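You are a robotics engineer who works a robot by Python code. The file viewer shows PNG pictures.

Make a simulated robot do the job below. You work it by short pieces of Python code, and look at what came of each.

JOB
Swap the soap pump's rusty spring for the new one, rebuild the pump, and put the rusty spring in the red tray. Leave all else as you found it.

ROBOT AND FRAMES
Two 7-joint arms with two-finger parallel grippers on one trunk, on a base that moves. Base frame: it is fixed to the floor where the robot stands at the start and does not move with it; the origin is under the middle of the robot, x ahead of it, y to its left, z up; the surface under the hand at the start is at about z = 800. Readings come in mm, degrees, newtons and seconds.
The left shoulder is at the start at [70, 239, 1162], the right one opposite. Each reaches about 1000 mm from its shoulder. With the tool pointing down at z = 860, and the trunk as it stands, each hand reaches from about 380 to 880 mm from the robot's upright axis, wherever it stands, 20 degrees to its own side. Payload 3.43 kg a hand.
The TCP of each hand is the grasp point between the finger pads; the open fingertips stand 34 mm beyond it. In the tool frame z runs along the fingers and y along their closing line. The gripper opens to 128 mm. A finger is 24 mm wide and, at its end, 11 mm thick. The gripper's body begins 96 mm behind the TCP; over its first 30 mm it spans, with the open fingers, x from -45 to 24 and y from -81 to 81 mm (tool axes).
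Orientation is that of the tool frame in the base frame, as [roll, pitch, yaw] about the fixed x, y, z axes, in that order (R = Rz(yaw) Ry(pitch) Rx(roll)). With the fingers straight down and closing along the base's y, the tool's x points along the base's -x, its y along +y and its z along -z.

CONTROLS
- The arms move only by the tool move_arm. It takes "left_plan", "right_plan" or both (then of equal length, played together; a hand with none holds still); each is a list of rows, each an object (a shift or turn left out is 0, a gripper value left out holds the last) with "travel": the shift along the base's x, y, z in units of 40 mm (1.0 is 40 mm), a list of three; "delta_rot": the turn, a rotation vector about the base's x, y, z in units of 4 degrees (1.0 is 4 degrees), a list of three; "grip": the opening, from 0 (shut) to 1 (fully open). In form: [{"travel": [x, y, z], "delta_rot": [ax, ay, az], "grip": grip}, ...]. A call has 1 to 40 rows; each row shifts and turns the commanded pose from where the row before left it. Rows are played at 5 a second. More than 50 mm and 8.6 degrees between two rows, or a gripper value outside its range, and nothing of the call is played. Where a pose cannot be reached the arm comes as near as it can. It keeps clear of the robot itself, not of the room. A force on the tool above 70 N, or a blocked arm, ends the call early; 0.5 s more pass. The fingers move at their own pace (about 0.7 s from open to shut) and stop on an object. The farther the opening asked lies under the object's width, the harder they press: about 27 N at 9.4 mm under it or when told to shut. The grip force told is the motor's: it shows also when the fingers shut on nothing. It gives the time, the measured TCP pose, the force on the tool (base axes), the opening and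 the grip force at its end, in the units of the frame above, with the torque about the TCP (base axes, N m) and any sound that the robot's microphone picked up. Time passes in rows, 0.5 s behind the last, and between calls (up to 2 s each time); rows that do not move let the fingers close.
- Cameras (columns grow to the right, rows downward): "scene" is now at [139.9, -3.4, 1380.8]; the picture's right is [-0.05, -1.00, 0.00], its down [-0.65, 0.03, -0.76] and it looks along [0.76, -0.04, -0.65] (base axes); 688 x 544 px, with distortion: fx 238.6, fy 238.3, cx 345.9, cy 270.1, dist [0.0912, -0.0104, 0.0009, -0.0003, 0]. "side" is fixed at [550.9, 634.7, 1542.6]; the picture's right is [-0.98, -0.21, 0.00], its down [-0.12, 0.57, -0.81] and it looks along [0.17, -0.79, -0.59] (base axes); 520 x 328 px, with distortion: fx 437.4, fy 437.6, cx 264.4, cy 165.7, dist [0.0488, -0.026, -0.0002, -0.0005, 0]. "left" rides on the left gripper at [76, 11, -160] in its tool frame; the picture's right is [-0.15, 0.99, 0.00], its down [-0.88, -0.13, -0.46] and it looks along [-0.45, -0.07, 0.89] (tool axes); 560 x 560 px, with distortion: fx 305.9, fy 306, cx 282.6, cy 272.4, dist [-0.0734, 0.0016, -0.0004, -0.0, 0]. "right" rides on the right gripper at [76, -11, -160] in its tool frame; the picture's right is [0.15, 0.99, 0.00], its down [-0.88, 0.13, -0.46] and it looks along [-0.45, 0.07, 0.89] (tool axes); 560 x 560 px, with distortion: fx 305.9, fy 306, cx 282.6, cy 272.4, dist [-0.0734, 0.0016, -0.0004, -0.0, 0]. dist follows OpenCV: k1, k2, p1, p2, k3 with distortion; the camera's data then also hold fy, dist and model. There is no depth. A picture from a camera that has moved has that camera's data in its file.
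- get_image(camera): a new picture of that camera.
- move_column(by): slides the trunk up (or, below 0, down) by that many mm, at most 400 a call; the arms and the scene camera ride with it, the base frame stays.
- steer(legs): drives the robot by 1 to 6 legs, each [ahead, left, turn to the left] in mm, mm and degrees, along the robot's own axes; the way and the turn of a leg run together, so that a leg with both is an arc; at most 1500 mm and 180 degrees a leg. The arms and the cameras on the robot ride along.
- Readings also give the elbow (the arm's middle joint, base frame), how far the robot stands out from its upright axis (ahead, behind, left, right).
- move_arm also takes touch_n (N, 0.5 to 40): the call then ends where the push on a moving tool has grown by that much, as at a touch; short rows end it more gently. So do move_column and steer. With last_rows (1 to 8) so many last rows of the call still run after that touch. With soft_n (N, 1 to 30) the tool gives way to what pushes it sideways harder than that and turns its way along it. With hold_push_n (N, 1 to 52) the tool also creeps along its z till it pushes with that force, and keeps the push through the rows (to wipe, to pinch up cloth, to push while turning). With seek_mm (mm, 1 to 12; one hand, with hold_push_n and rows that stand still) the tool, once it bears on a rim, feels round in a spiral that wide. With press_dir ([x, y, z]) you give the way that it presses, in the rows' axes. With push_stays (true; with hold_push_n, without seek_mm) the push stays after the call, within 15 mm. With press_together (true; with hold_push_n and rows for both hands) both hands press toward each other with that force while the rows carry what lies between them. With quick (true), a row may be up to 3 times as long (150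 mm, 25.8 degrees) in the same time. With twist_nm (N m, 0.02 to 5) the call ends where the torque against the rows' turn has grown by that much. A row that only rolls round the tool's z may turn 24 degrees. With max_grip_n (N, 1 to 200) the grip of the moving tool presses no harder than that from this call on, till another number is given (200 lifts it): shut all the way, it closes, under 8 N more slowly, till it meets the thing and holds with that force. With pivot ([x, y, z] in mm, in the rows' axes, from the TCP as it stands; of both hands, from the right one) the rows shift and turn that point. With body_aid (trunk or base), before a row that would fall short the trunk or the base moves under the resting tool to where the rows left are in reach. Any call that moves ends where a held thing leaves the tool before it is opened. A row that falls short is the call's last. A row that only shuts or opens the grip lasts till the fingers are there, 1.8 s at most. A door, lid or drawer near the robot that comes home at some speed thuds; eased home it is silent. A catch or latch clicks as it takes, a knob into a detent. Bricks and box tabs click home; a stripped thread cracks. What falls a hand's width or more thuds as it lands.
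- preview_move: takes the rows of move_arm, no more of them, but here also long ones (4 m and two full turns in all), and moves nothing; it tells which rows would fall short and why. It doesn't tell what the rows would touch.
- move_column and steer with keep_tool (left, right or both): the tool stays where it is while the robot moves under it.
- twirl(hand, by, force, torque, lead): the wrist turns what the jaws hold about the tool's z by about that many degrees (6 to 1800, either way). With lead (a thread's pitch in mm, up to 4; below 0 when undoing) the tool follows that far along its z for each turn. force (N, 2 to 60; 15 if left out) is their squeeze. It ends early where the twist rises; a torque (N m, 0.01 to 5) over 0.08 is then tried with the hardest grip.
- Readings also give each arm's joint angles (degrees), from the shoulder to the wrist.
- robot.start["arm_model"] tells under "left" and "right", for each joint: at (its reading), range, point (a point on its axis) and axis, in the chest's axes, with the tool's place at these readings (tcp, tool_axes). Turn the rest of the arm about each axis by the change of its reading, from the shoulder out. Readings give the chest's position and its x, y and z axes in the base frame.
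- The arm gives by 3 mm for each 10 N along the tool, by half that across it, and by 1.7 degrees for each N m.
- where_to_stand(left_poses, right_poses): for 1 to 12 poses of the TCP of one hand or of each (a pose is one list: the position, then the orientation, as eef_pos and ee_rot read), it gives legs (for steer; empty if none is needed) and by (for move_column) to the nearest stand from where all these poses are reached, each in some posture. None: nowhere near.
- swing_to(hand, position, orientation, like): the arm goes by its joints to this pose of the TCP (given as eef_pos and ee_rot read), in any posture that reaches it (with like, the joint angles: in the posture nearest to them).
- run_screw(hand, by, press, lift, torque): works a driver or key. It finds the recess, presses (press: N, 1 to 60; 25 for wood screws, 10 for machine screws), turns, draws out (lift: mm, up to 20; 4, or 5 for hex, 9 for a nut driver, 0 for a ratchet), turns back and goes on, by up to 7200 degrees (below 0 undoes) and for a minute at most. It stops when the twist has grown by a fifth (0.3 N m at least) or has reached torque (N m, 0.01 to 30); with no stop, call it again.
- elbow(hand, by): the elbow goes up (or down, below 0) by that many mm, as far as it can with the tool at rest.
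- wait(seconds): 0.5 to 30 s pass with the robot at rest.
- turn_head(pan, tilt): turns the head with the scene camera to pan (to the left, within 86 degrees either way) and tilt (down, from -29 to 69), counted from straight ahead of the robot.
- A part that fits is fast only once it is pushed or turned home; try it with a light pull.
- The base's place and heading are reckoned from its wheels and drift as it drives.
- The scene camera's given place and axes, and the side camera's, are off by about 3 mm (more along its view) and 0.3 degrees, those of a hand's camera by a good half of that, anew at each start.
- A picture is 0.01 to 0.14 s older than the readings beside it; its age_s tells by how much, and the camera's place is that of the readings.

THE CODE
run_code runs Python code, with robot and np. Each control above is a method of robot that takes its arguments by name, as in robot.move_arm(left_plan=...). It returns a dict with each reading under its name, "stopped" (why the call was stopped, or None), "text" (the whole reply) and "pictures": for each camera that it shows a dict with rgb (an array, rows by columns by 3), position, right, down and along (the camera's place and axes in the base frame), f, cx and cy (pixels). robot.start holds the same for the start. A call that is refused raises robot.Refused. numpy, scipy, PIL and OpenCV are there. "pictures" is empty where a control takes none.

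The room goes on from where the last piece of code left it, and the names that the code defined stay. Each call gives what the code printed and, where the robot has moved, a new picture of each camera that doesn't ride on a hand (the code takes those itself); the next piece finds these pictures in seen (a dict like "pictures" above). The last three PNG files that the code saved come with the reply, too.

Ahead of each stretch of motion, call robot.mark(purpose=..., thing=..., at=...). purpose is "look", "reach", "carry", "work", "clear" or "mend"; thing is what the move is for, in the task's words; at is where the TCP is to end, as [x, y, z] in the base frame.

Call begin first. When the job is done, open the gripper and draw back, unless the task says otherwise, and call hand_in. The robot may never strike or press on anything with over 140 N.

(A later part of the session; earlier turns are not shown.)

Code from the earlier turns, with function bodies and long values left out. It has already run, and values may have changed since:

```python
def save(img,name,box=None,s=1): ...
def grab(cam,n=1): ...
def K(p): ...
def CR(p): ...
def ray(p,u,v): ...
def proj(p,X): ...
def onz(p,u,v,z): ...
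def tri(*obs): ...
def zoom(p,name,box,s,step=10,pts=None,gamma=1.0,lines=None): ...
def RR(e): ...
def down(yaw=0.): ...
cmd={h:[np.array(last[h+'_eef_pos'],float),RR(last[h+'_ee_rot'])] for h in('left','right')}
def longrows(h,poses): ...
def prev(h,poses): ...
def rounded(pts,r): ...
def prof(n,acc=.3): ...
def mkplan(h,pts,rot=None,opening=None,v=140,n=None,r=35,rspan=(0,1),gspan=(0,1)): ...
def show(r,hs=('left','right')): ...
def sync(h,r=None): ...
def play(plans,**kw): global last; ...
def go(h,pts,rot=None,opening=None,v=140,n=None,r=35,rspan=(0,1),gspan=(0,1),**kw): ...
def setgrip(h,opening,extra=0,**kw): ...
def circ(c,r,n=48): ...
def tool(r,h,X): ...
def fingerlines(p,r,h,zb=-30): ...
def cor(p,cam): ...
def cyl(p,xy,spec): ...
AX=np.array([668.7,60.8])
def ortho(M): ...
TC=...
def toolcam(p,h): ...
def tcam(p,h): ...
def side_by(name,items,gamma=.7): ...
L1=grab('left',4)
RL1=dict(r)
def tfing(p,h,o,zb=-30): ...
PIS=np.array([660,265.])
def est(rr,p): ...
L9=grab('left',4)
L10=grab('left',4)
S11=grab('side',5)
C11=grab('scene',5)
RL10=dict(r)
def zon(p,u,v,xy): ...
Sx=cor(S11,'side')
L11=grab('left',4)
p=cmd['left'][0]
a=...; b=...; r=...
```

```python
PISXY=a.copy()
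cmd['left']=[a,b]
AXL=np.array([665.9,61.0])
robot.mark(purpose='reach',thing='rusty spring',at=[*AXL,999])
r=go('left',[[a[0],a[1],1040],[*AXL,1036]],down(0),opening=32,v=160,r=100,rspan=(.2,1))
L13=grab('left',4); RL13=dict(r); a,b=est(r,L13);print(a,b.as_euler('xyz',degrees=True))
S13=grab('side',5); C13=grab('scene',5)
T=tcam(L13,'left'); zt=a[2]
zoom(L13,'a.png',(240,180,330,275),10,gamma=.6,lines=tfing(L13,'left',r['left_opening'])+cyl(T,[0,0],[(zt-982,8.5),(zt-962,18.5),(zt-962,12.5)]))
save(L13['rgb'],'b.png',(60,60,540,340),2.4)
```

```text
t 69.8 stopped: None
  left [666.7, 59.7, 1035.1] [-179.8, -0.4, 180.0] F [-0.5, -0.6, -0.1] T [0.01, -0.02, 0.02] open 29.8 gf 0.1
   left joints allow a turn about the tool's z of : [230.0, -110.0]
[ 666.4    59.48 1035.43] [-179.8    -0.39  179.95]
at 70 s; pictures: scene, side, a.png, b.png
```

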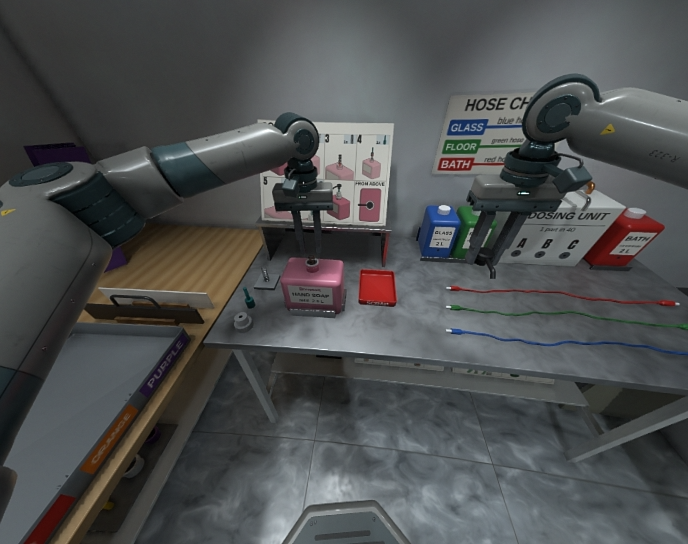

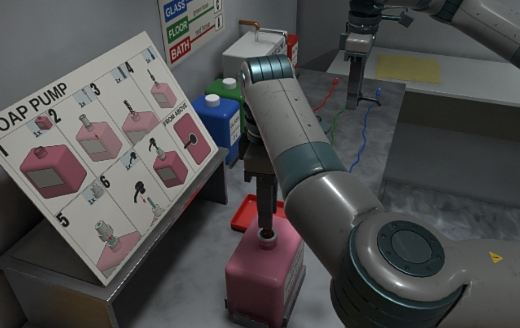

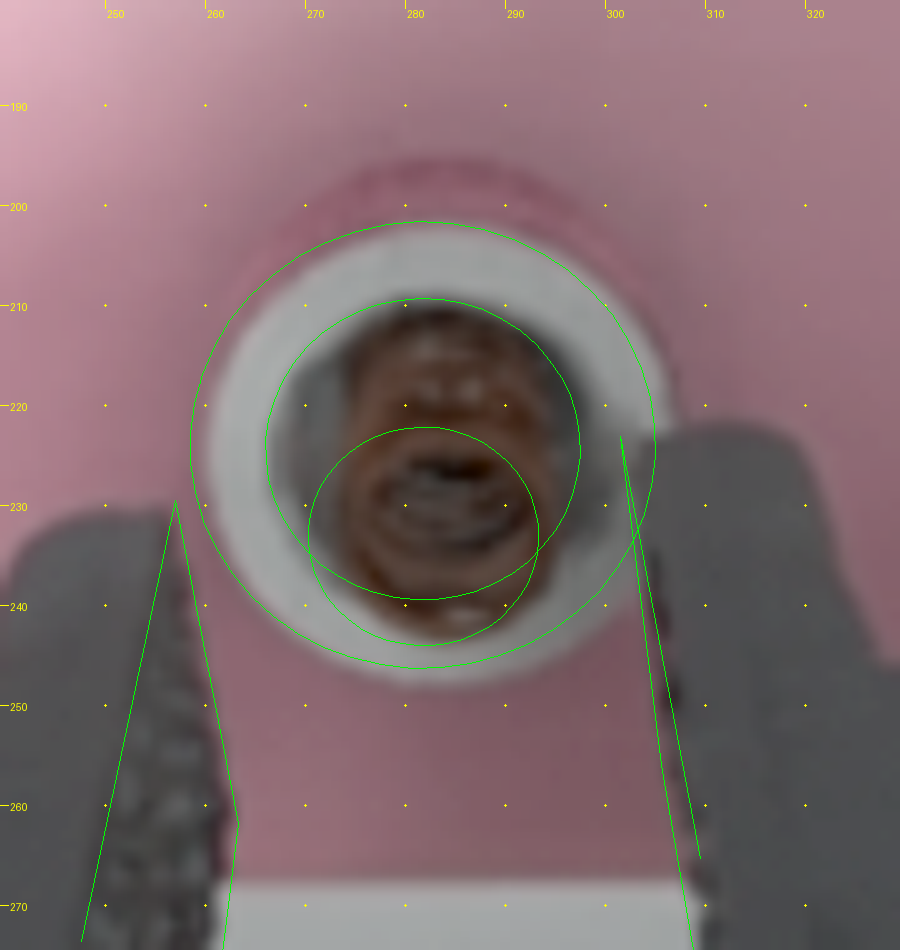

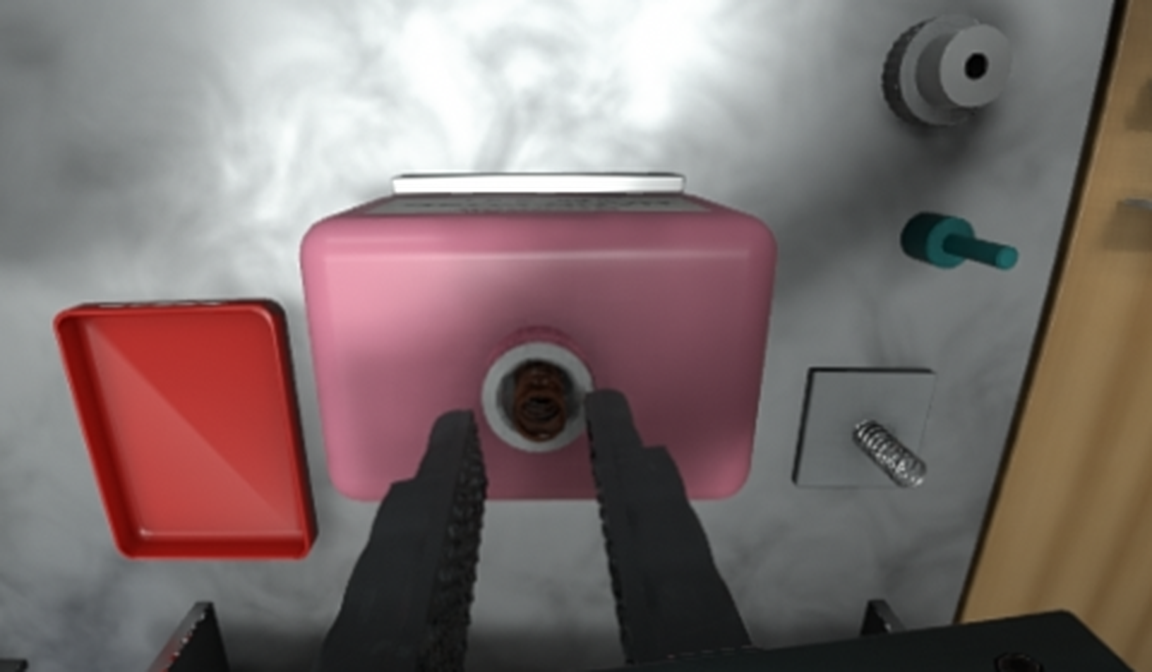

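```python
X=a+b.apply(onz(T,283.5,225.0,a[2]-962)); print('flange',X)
X2=a+b.apply(onz(T,284.3,233,a[2]-981)); print('spring',X2)
cmd['left']=[a,b]
tgt=np.array([666.1,61.2])
r=go('left',[[*tgt,1001]],down(0),v=60)
L14a=grab('left',3)
r=setgrip('left',0,extra=2,max_grip_n=15)
L14=grab('left',4); RL14=dict(r); a,b=est(r,L14);print(a,b.as_euler('xyz',degrees=True)); SPRGRIP=a.copy()
if 11<r['left_opening']<19:
    robot.mark(purpose='carry',thing='rusty spring',at=[690,-135,880])
    r=go('left',[[*tgt,1068]],v=60)
L15=grab('left',4); RL15=dict(r); S15=grab('side',5); C15=grab('scene',5)
side_by('a.png',[(L14a,(245,180,325,290),4.8),(L14,(245,180,325,290),4.8),(L15,(245,180,325,290),4.8)],gamma=.6)
side_by('b.png',[(C15,(285,205,340,280),10),(S15,(235,165,305,265),7.5)])
```

```text
flange [666.31  60.53 961.99]
spring [666.41  61.08 980.99]
t 71.2 stopped: None
  left [665.3, 60.9, 999.0] [-179.8, 0.1, 179.8] F [0.3, -0.2, -0.1] T [0.02, -0.02, 0.01] open 29.8 gf 0.0
   left joints allow a turn about the tool's z of : [230.0, -110.0]
t 72.5 stopped: None
  left [665.1, 60.8, 998.9] [-179.9, -0.1, 179.8] F [0.3, 0.1, 0.3] T [-0.01, 0.0, 0.01] open 16.0 gf 13.0
   left_mean force : [0.22, 0.08, 0.05]
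   right_mean force : [0.07, 0.0, -0.1]
   left joints allow a turn about the tool's z of : [230.0, -110.0]
[665.16  61.34 999.85] [-179.9    -0.12  179.85]
t 74.6 stopped: None
  left [666.8, 61.9, 1067.6] [-179.9, -0.1, 179.8] F [-0.1, -0.8, 0.3] T [-0.02, 0.04, -0.03] open 16.0 gf 13.1
   left joints allow a turn about the tool's z of : [230.0, -110.0]
at 75 s; pictures: scene, side, a.png, b.png
```

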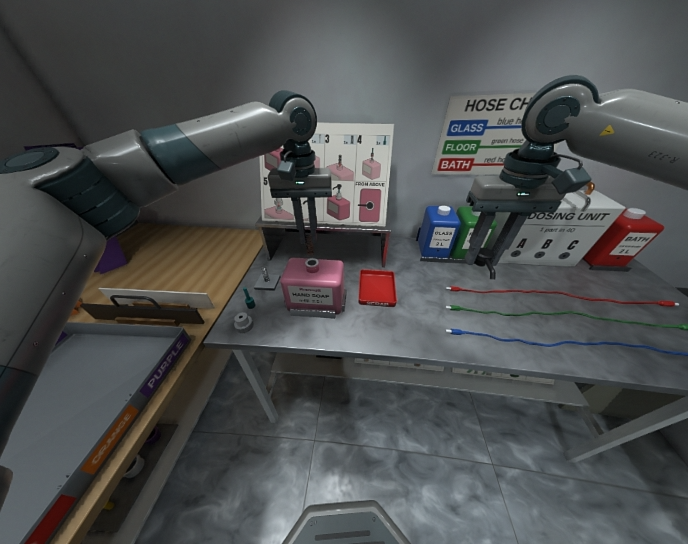

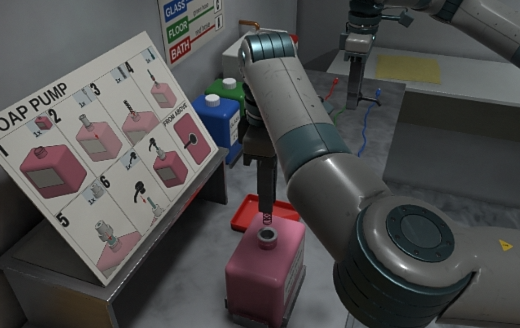

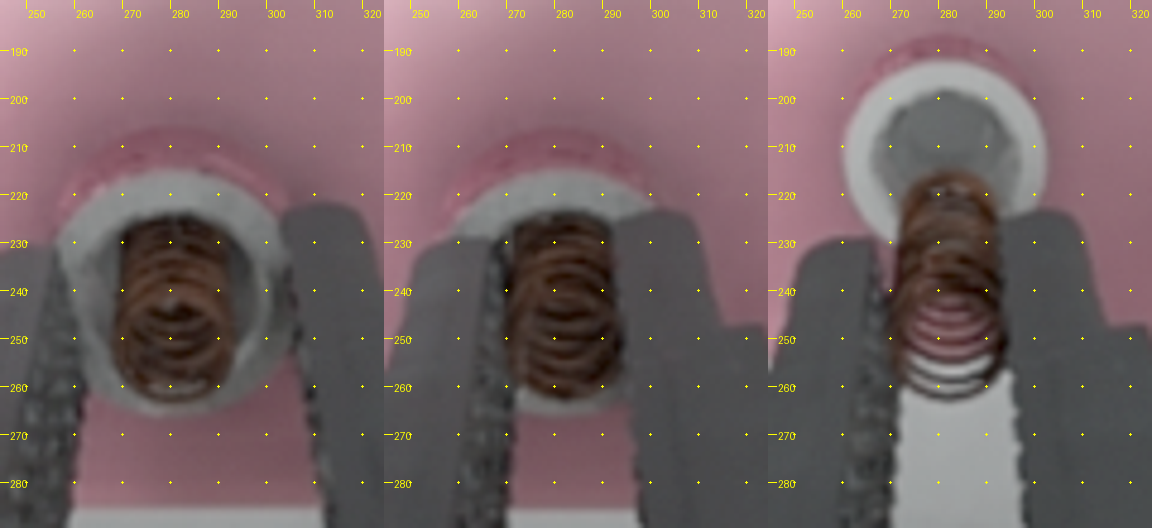

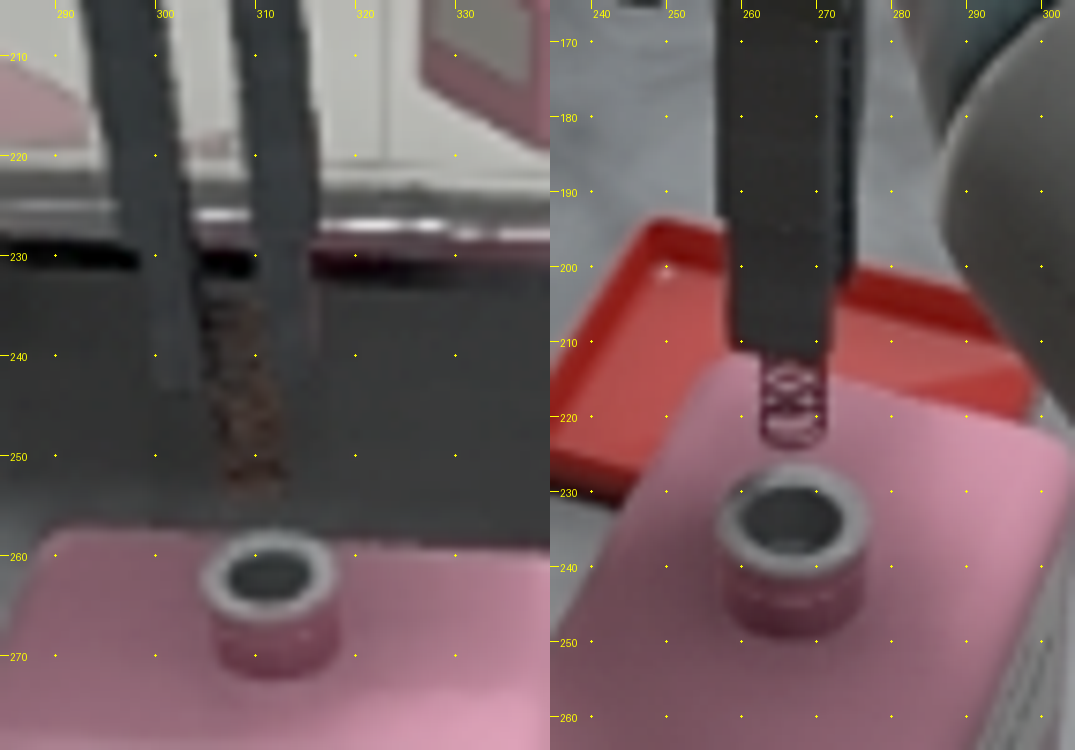

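```python
print(zon(cor(S15,'side'),267,221.3,AX))
TR=np.array([697,-138.])
pl=mkplan('left',[[*TR,1068],[*TR,892]],v=160,r=100)
t=robot.preview_move(left_plan=pl[0])['text'];print(t)
if 'every row' in t:
    r=play({'left':pl})
    L16=grab('left',3)
    save(L16['rgb'],'a.png',None,1.6)
```

```text
[668.64  60.79 994.23]
every row is in reach
t 78.4 stopped: None
  left [697.7, -136.6, 891.4] [-179.9, 0.4, 180.0] F [-0.8, 0.4, -0.4] T [-0.06, -0.03, -0.03] open 16.0 gf 12.8
   left joints allow a turn about the tool's z of : [220.0, -110.0]
at 78 s; pictures: scene, side, a.png
```

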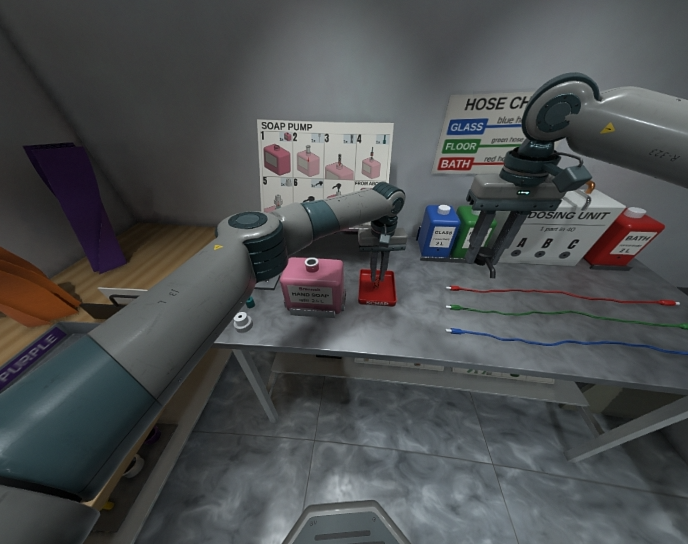

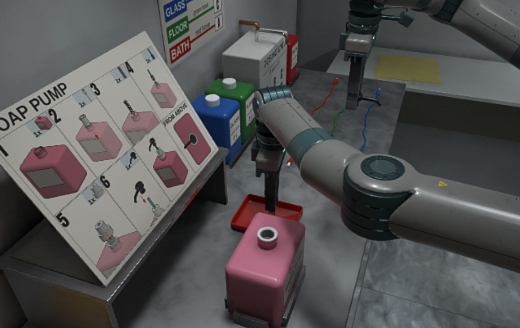

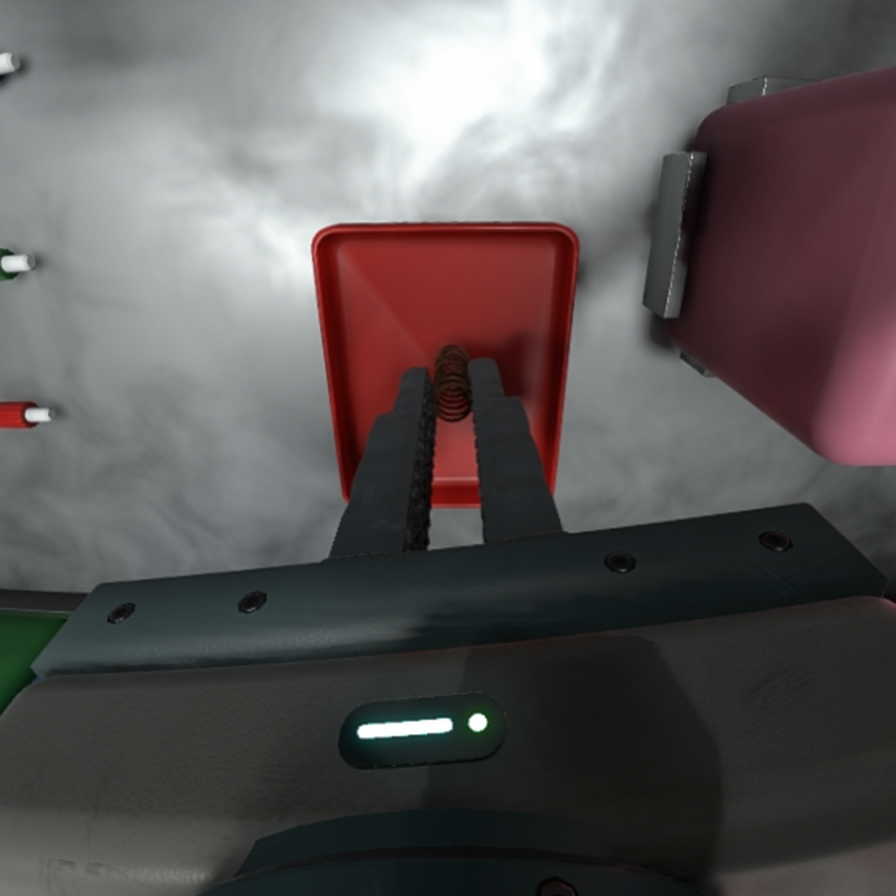

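```python
r=go('left',[[*TR,872]],n=9,touch_n=2.2)
robot.mark(purpose='clear',thing='rusty spring',at=[*TR,930])
r=setgrip('left',34)
L17=grab('left',3); RL17=dict(r)
def wcam(rr,p):
    a,b=est(rr,p); q=tcam(p,'left'); q=dict(q); q['position']=a+b.apply(TC['left'][0]); q['right'],q['down'],q['along']=b.apply(TC['left'][1]); return q
W13=wcam(RL13,L13);W1=wcam(RL1,L1)
NS=np.array([762,233.])
side_by('a.png',[(L17,(245,180,325,290),4.8),(L13,(380,205,460,275),9,cyl(W13,NS,[(808,8),(863,8)]))],gamma=.7)
```

```text
t 80.5 stopped: stopped in row 8 (left hand): the force on the tool changed by as much as was asked; the commanded pose now lies on the row's line, as far along as the tool got
  left [697.6, -136.9, 876.6] [-180.0, 0.3, 180.0] F [-0.2, 0.2, 1.1] T [0.0, -0.03, 0.02] open 16.0 gf 12.8
   left joints allow a turn about the tool's z of : [220.0, -110.0]
   stopped in row 8 (left hand) : the force on the tool changed by as much as was asked; the commanded pose now lies on the row's line, as far along as the tool got
t 81.1 stopped: None
  left [698.1, -137.0, 876.2] [-180.0, 0.1, 179.9] F [-0.3, -0.4, -0.3] T [-0.01, 0.02, 0.01] open 33.8 gf 0.0
   left_mean force : [0.01, 0.33, 0.14]
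   right_mean force : [-0.17, 0.05, 0.02]
   left joints allow a turn about the tool's z of : [220.0, -110.0]
at 81 s; pictures: scene, side, a.png
```

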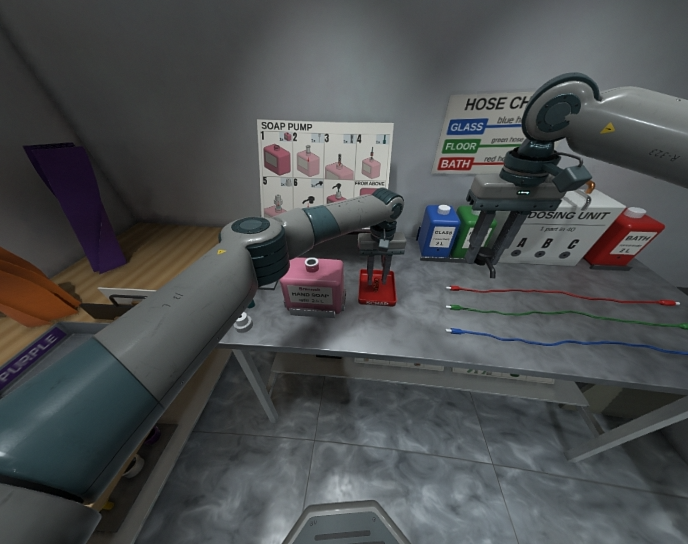

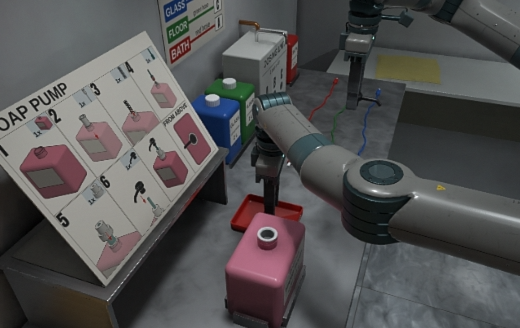

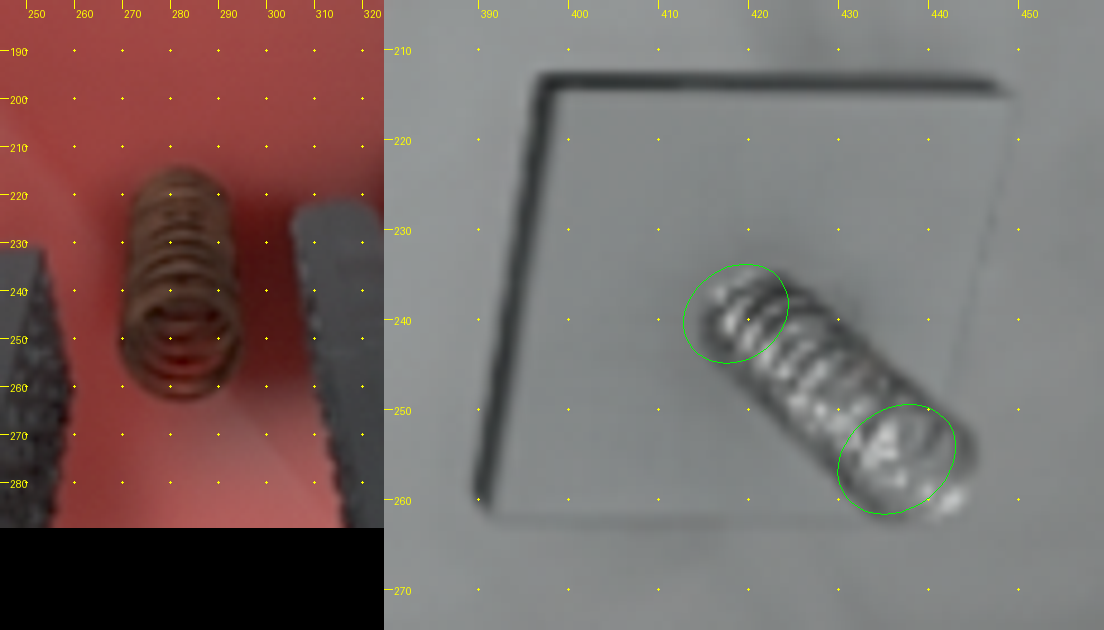

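```python
a,b=est(RL17,L17); cmd['left']=[a,b]
NS=np.array([763,235.])
robot.mark(purpose='reach',thing='new spring',at=[*NS,882])
pl=mkplan('left',[[a[0],a[1],1030],[*NS,1030],[*NS,922]],down(0),v=190,r=85,rspan=(.1,.9))
t=robot.preview_move(left_plan=pl[0])['text'];print(t)
if 'every row' in t:
    r=play({'left':pl})
    L18=grab('left',4); RL18=dict(r); W18=wcam(r,L18); C18=grab('scene',4)
    a,b=est(r,L18);print(a,b.as_euler('xyz',degrees=True))
    zoom(L18,'a.png',(225,160,340,275),9,gamma=.7,lines=cyl(W18,NS,[(808,8),(863,8)]))
```

```text
every row is in reach
t 85.9 stopped: None
  left [761.6, 235.6, 922.9] [-180.0, 0.1, 179.9] F [0.8, 0.5, -0.4] T [-0.01, -0.02, 0.02] open 33.8 gf 0.0
   left joints allow a turn about the tool's z of : [200.0, -130.0]
[761.38 235.36 923.24] [-179.98    0.11  179.93]
at 86 s; pictures: scene, side, a.png
```

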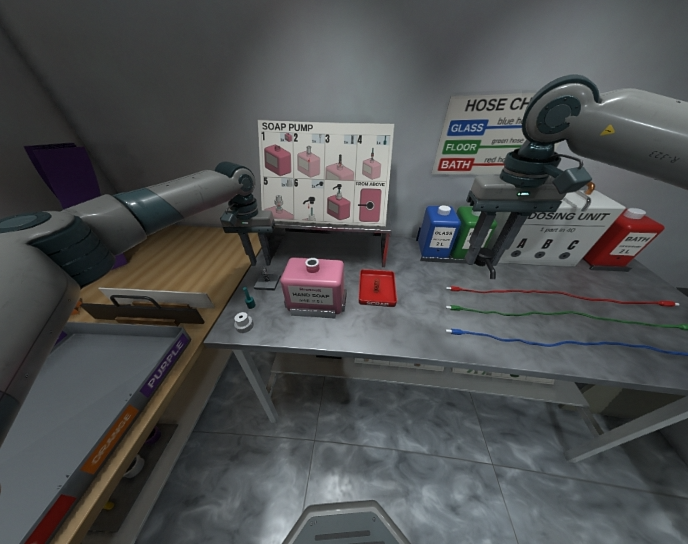

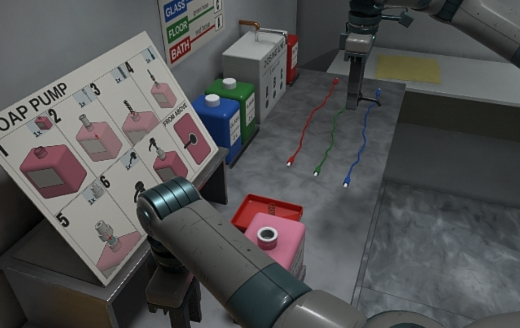

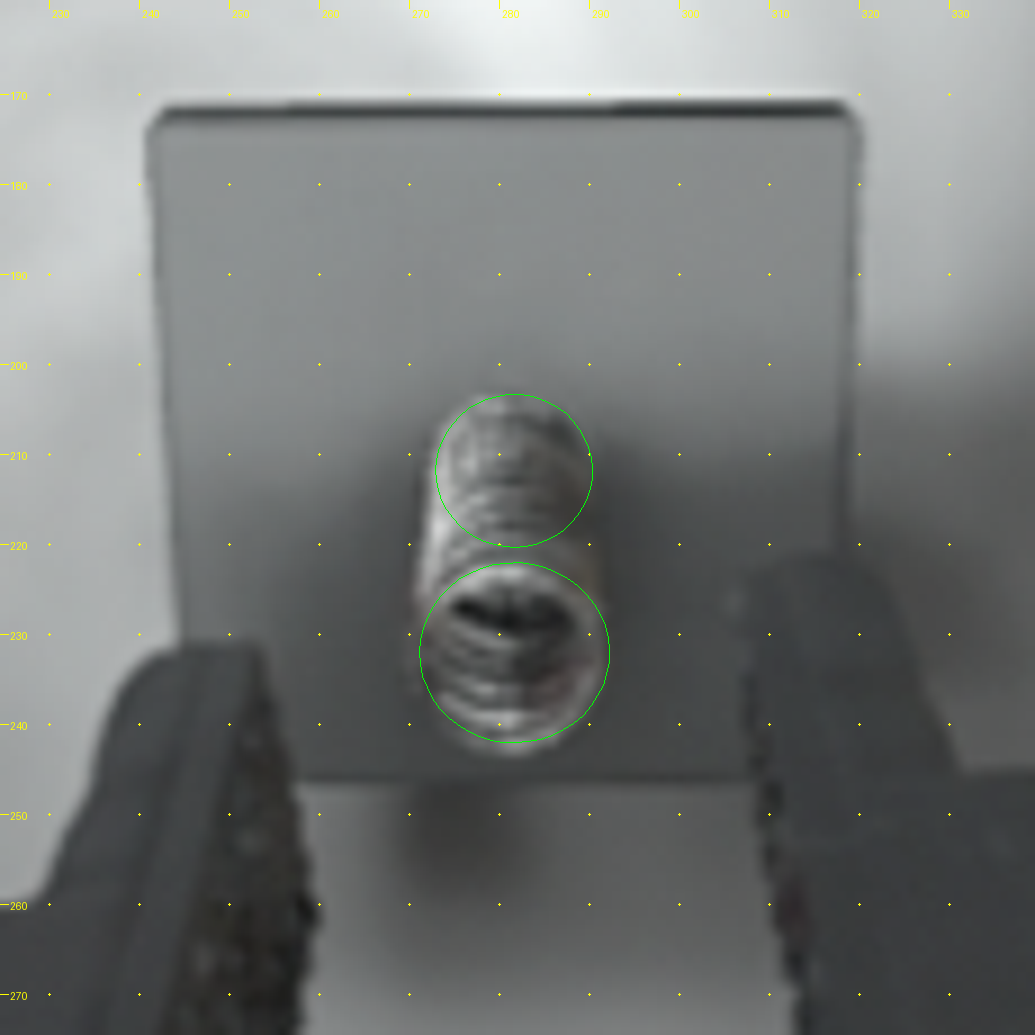

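```python
cmd['left']=[a,b]; NS=np.array([763,234.6])
r=go('left',[[*NS,884]],down(0),opening=28,v=60)
L19a=grab('left',3)
r=setgrip('left',0,extra=2,max_grip_n=15)
L19=grab('left',4); RL19=dict(r); a,b=est(r,L19);print(a,b.as_euler('xyz',degrees=True)); NSGRIP=a.copy()
if 13<r['left_opening']<19:
    robot.mark(purpose='carry',thing='new spring',at=[*AXL,1002])
    r=go('left',[[*NS,1062],[666.1,61.0,1058]],v=140,r=75)
L20=grab('left',4); RL20=dict(r); S20=grab('side',5); C20=grab('scene',5); a,b=est(r,L20);print(a,b.as_euler('xyz',degrees=True))
T=tcam(L20,'left'); zt=a[2]
side_by('a.png',[(L19a,(245,180,325,290),4.8),(L19,(245,180,325,290),4.8),(L20,(245,180,325,290),4.8,cyl(T,[0,0],[(76,8),(20,8),(zt-962,18.5)]))],gamma=.6)
side_by('b.png',[(C20,(285,205,340,280),10),(S20,(235,165,305,265),7.5)])
```

```text
t 87.4 stopped: None
  left [763.2, 234.0, 884.4] [179.9, 0.0, 179.9] F [-1.2, 0.6, -0.3] T [0.0, 0.0, -0.02] open 28.1 gf 0.1
   left joints allow a turn about the tool's z of : [200.0, -130.0]
t 88.8 stopped: None
  left [762.9, 234.2, 884.3] [179.9, -0.3, 179.8] F [-0.9, -0.9, 0.3] T [0.03, 0.03, 0.01] open 16.2 gf 13.1
   left_mean force : [0.3, 0.14, -0.09]
   right_mean force : [0.25, 0.02, -0.2]
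   left joints allow a turn about the tool's z of : [200.0, -130.0]
[762.75 234.37 884.56] [179.93  -0.23 179.83]
t 92.8 stopped: None
  left [666.8, 61.4, 1058.8] [179.9, -0.3, 179.8] F [-0.1, -0.5, -0.8] T [0.0, 0.0, -0.03] open 16.2 gf 12.9
   left joints allow a turn about the tool's z of : [230.0, -110.0]
[ 666.13   61.32 1058.25] [179.97  -0.25 179.83]
at 93 s; pictures: scene, side, a.png, b.png
```

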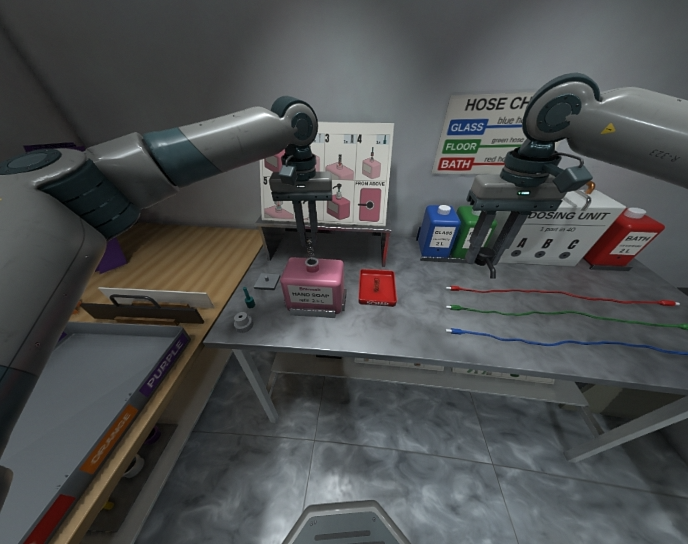

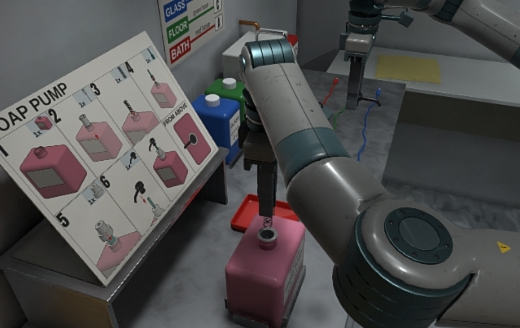

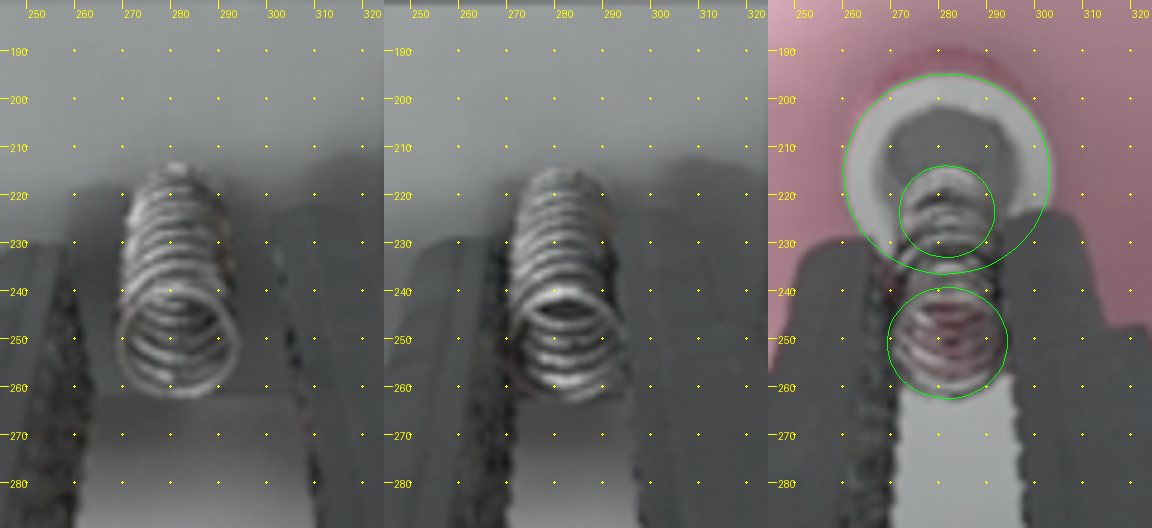

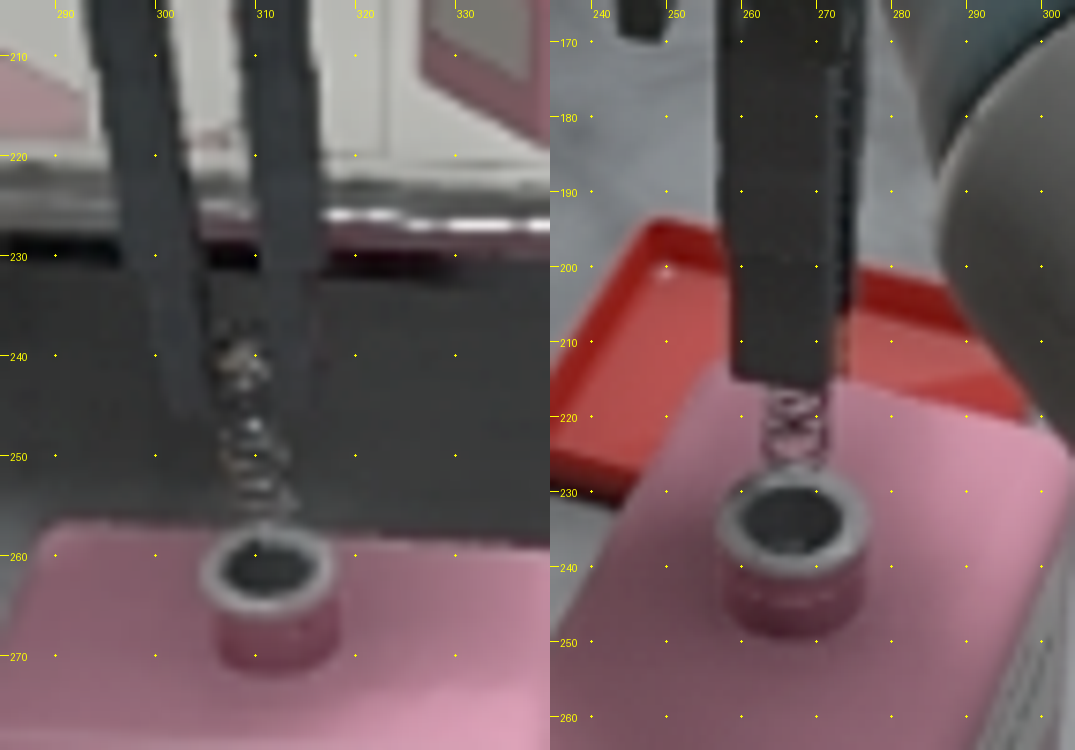

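```python
cmd['left']=[a,b]
r=go('left',[[666.3,61.0,998]],down(0),n=14,rspan=(0,.3),touch_n=2.2)
L21=grab('left',4); RL21=dict(r); a,b=est(r,L21);print(a,b.as_euler('xyz',degrees=True))
T=tcam(L21,'left'); zt=a[2]
side_by('a.png',[(L14,(245,180,325,290),6),(L21,(245,180,325,290),6,cyl(T,[0,0],[(20,8),(zt-962,18.5)]))],gamma=.6)
```

```text
t 96.5 stopped: stopped in row 14 (left hand): the force on the tool changed by as much as was asked; the commanded pose now lies on the row's line, as far along as the tool got
  left [666.8, 61.2, 998.3] [-179.9, 0.2, -179.7] F [0.1, 0.2, 0.1] T [0.01, 0.02, 0.02] open 16.2 gf 13.3
   left joints allow a turn about the tool's z of : [230.0, -110.0]
   stopped in row 14 (left hand) : the force on the tool changed by as much as was asked; the commanded pose now lies on the row's line, as far along as the tool got
[666.54  61.   999.18] [-179.98    0.16 -179.7 ]
at 97 s; pictures: scene, side, a.png
```

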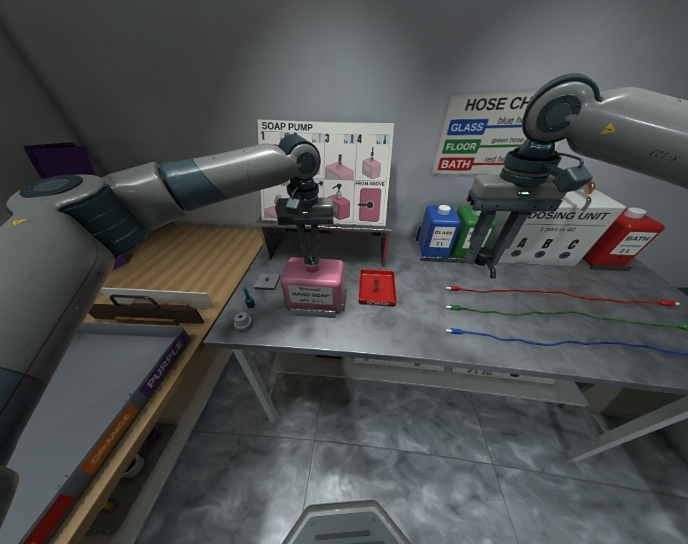

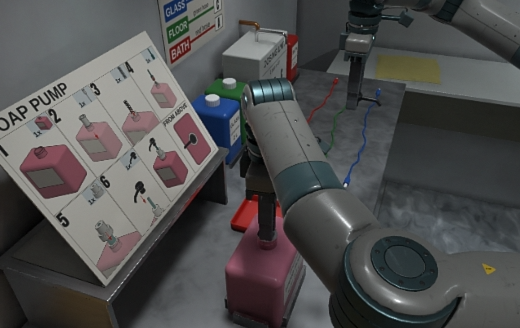

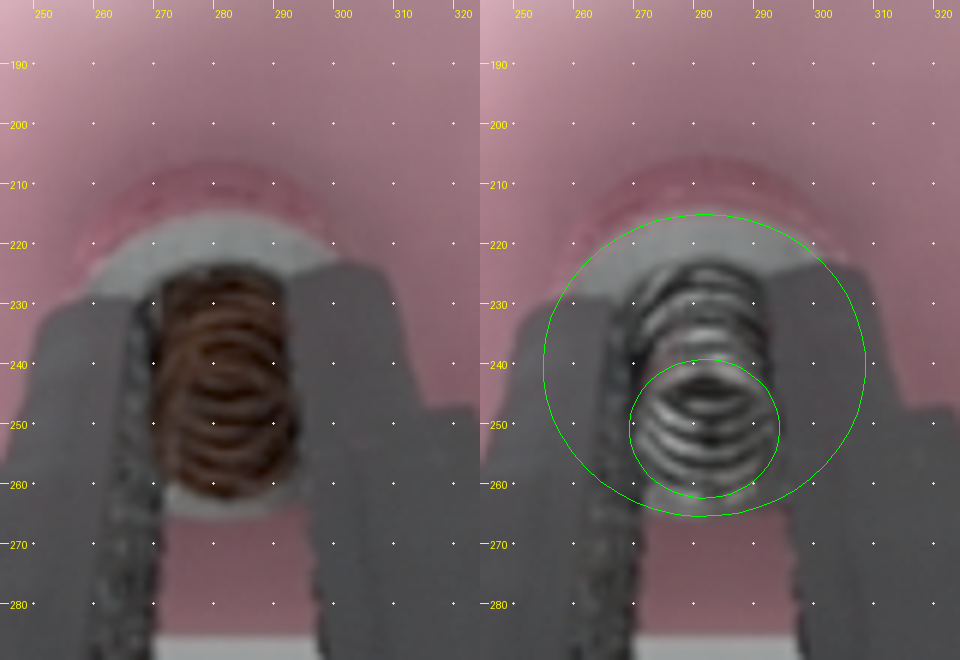

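```python
robot.mark(purpose='clear',thing='new spring',at=[666.4,61,1040])
r=setgrip('left',30)
L22=grab('left',4); a,b=est(r,L22); cmd['left']=[a,b]
robot.mark(purpose='reach',thing='pump piston',at=[659.8,265.5,868.5])
PP=np.array([659.8,265.5])
r=go('left',[[a[0],a[1],1048],[*PP,1040],[*PP,930]],down(0),v=170,r=[28,85],rspan=(.1,.9))
L23=grab('left',4); RL23=dict(r); a,b=est(r,L23);print(a,b.as_euler('xyz',degrees=True)); S23=grab('side',4); C23=grab('scene',4)
W=wcam(r,L23)
side_by('a.png',[(L22,(245,180,325,290),6),(L23,(245,180,325,290),6,cyl(W,PP,[(800,11.5),(829,11.5),(879.5,4.5)]))],gamma=.6)
side_by('b.png',[(C23,(285,225,340,290),10),(S23,(235,195,305,265),7.5)])
```

```text
t 97.1 stopped: None
  left [667.1, 61.2, 998.2] [180.0, 0.1, -179.7] F [0.2, -0.5, -0.6] T [0.02, 0.0, 0.03] open 30.4 gf 0.0
   left_mean force : [-0.26, -0.38, 0.24]
   right_mean force : [-0.09, -0.28, -0.25]
   left joints allow a turn about the tool's z of : [230.0, -110.0]
t 101.2 stopped: None
  left [658.7, 265.3, 929.0] [-179.8, 0.2, 179.9] F [-0.1, -0.1, 0.1] T [0.01, 0.01, 0.01] open 30.4 gf 0.1
   left joints allow a turn about the tool's z of : [220.0, -120.0]
[659.16 264.89 930.1 ] [-179.84    0.17  179.83]
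at 101 s; pictures: scene, side, a.png, b.png
```

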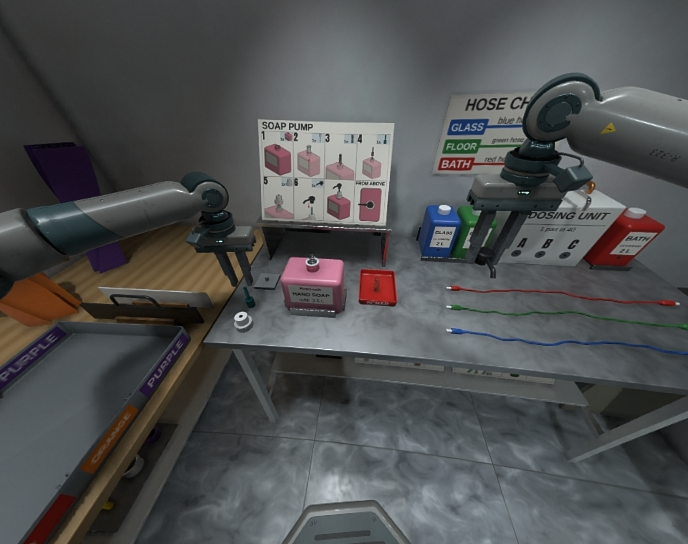

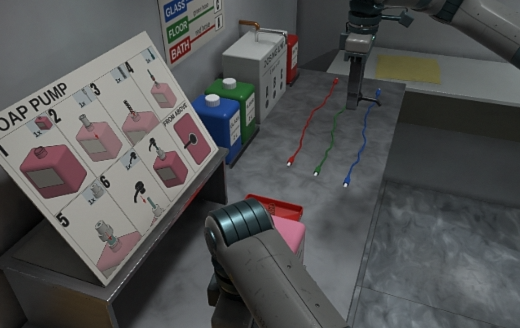

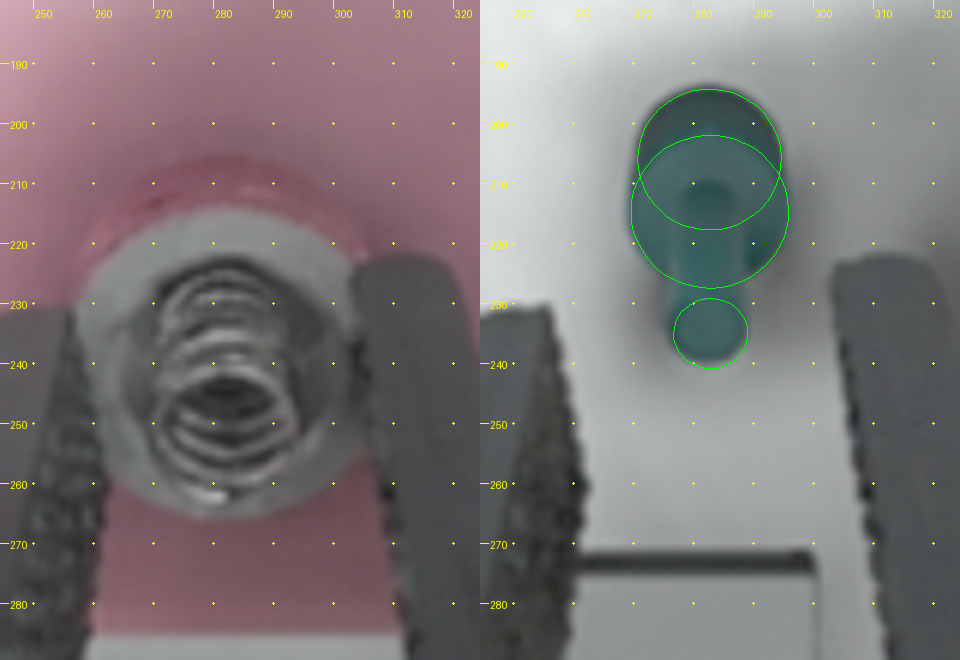

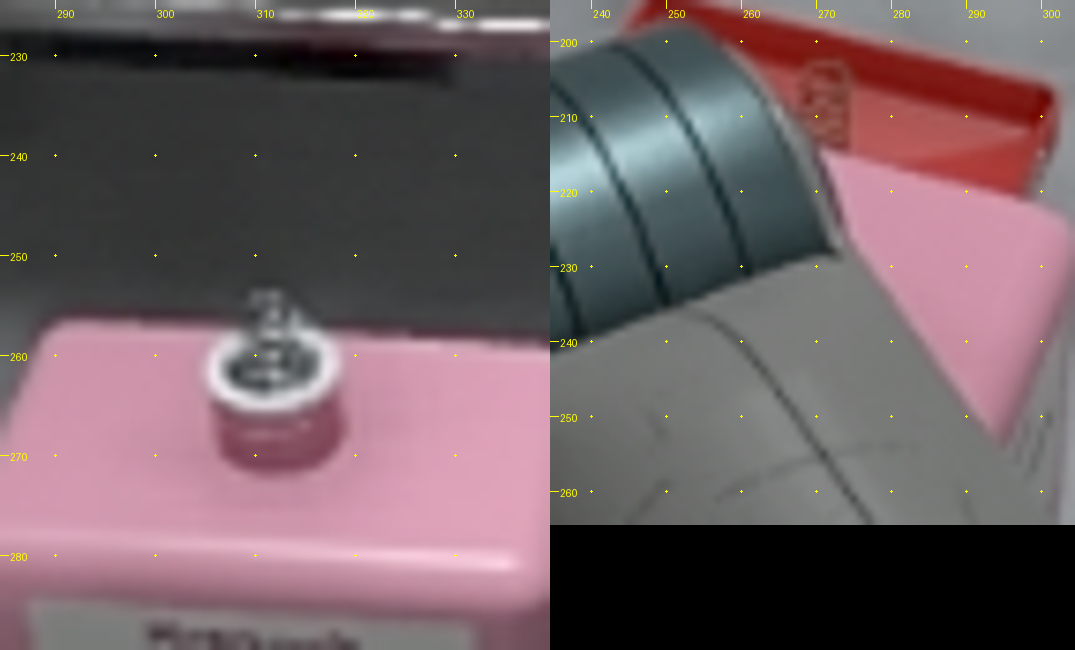

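```python
cmd['left']=[a,b]; PP=np.array([659.3,265.2])
r=go('left',[[*PP,869.5]],down(0),opening=20,v=80,rspan=(0,.5))
L24a=grab('left',3)
r=setgrip('left',0,extra=1,max_grip_n=200)
L24=grab('left',4); RL24=dict(r); a,b=est(r,L24);print(a,b.as_euler('xyz',degrees=True)); PG=a.copy()
if 7<r['left_opening']<11:
    robot.mark(purpose='carry',thing='pump piston',at=[666.2,61,1025])
    r=go('left',[[*PP,1072],[666.2,61.0,1064]],v=150,r=95)
L25=grab('left',5); RL25=dict(r); S25=grab('side',6); C25=grab('scene',5); a,b=est(r,L25);print(a,b.as_euler('xyz',degrees=True))
T=tcam(L25,'left'); zt=a[2]; zb=PG[2]-800
side_by('a.png',[(L9,(250,180,315,290),6,cyl(T,[0,0],[(68.5,11.5),(-11,4.5),(1024.6-962,18.5)])),(L24,(250,180,315,290),6),(L25,(250,180,315,290),6,cyl(T,[0,0],[(zb,11.5),(zb-79.5,4.5),(zt-962,18.5),(zt-981,8)]))],gamma=.6)
side_by('b.png',[(C25,(285,205,340,280),10),(S25,(245,190,290,255),12)])
```

```text
t 102.7 stopped: None
  left [659.3, 266.2, 869.6] [-179.9, -0.1, 179.8] F [-0.1, 0.1, -0.2] T [-0.05, 0.03, 0.0] open 20.3 gf 0.1
   left joints allow a turn about the tool's z of : [220.0, -120.0]
t 103.5 stopped: None
  left [659.3, 266.1, 869.6] [-179.9, -0.1, 179.9] F [-0.1, -0.4, 0.0] T [-0.01, -0.05, 0.01] open 8.8 gf 27.0
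   left_mean force : [0.31, 0.13, 0.1]
   right_mean force : [-0.17, 0.14, 0.14]
   left joints allow a turn about the tool's z of : [220.0, -120.0]
[659.44 266.09 869.34] [-179.92   -0.14  179.87]
t 107.6 stopped: None
  left [667.2, 59.7, 1064.0] [-179.6, 0.2, 179.9] F [-0.3, -0.5, -0.5] T [0.0, 0.01, 0.01] open 8.8 gf 26.9
   left joints allow a turn about the tool's z of : [230.0, -110.0]
[ 667.34   59.91 1064.23] [-179.64    0.18  179.96]
at 108 s; pictures: scene, side, a.png, b.png
```

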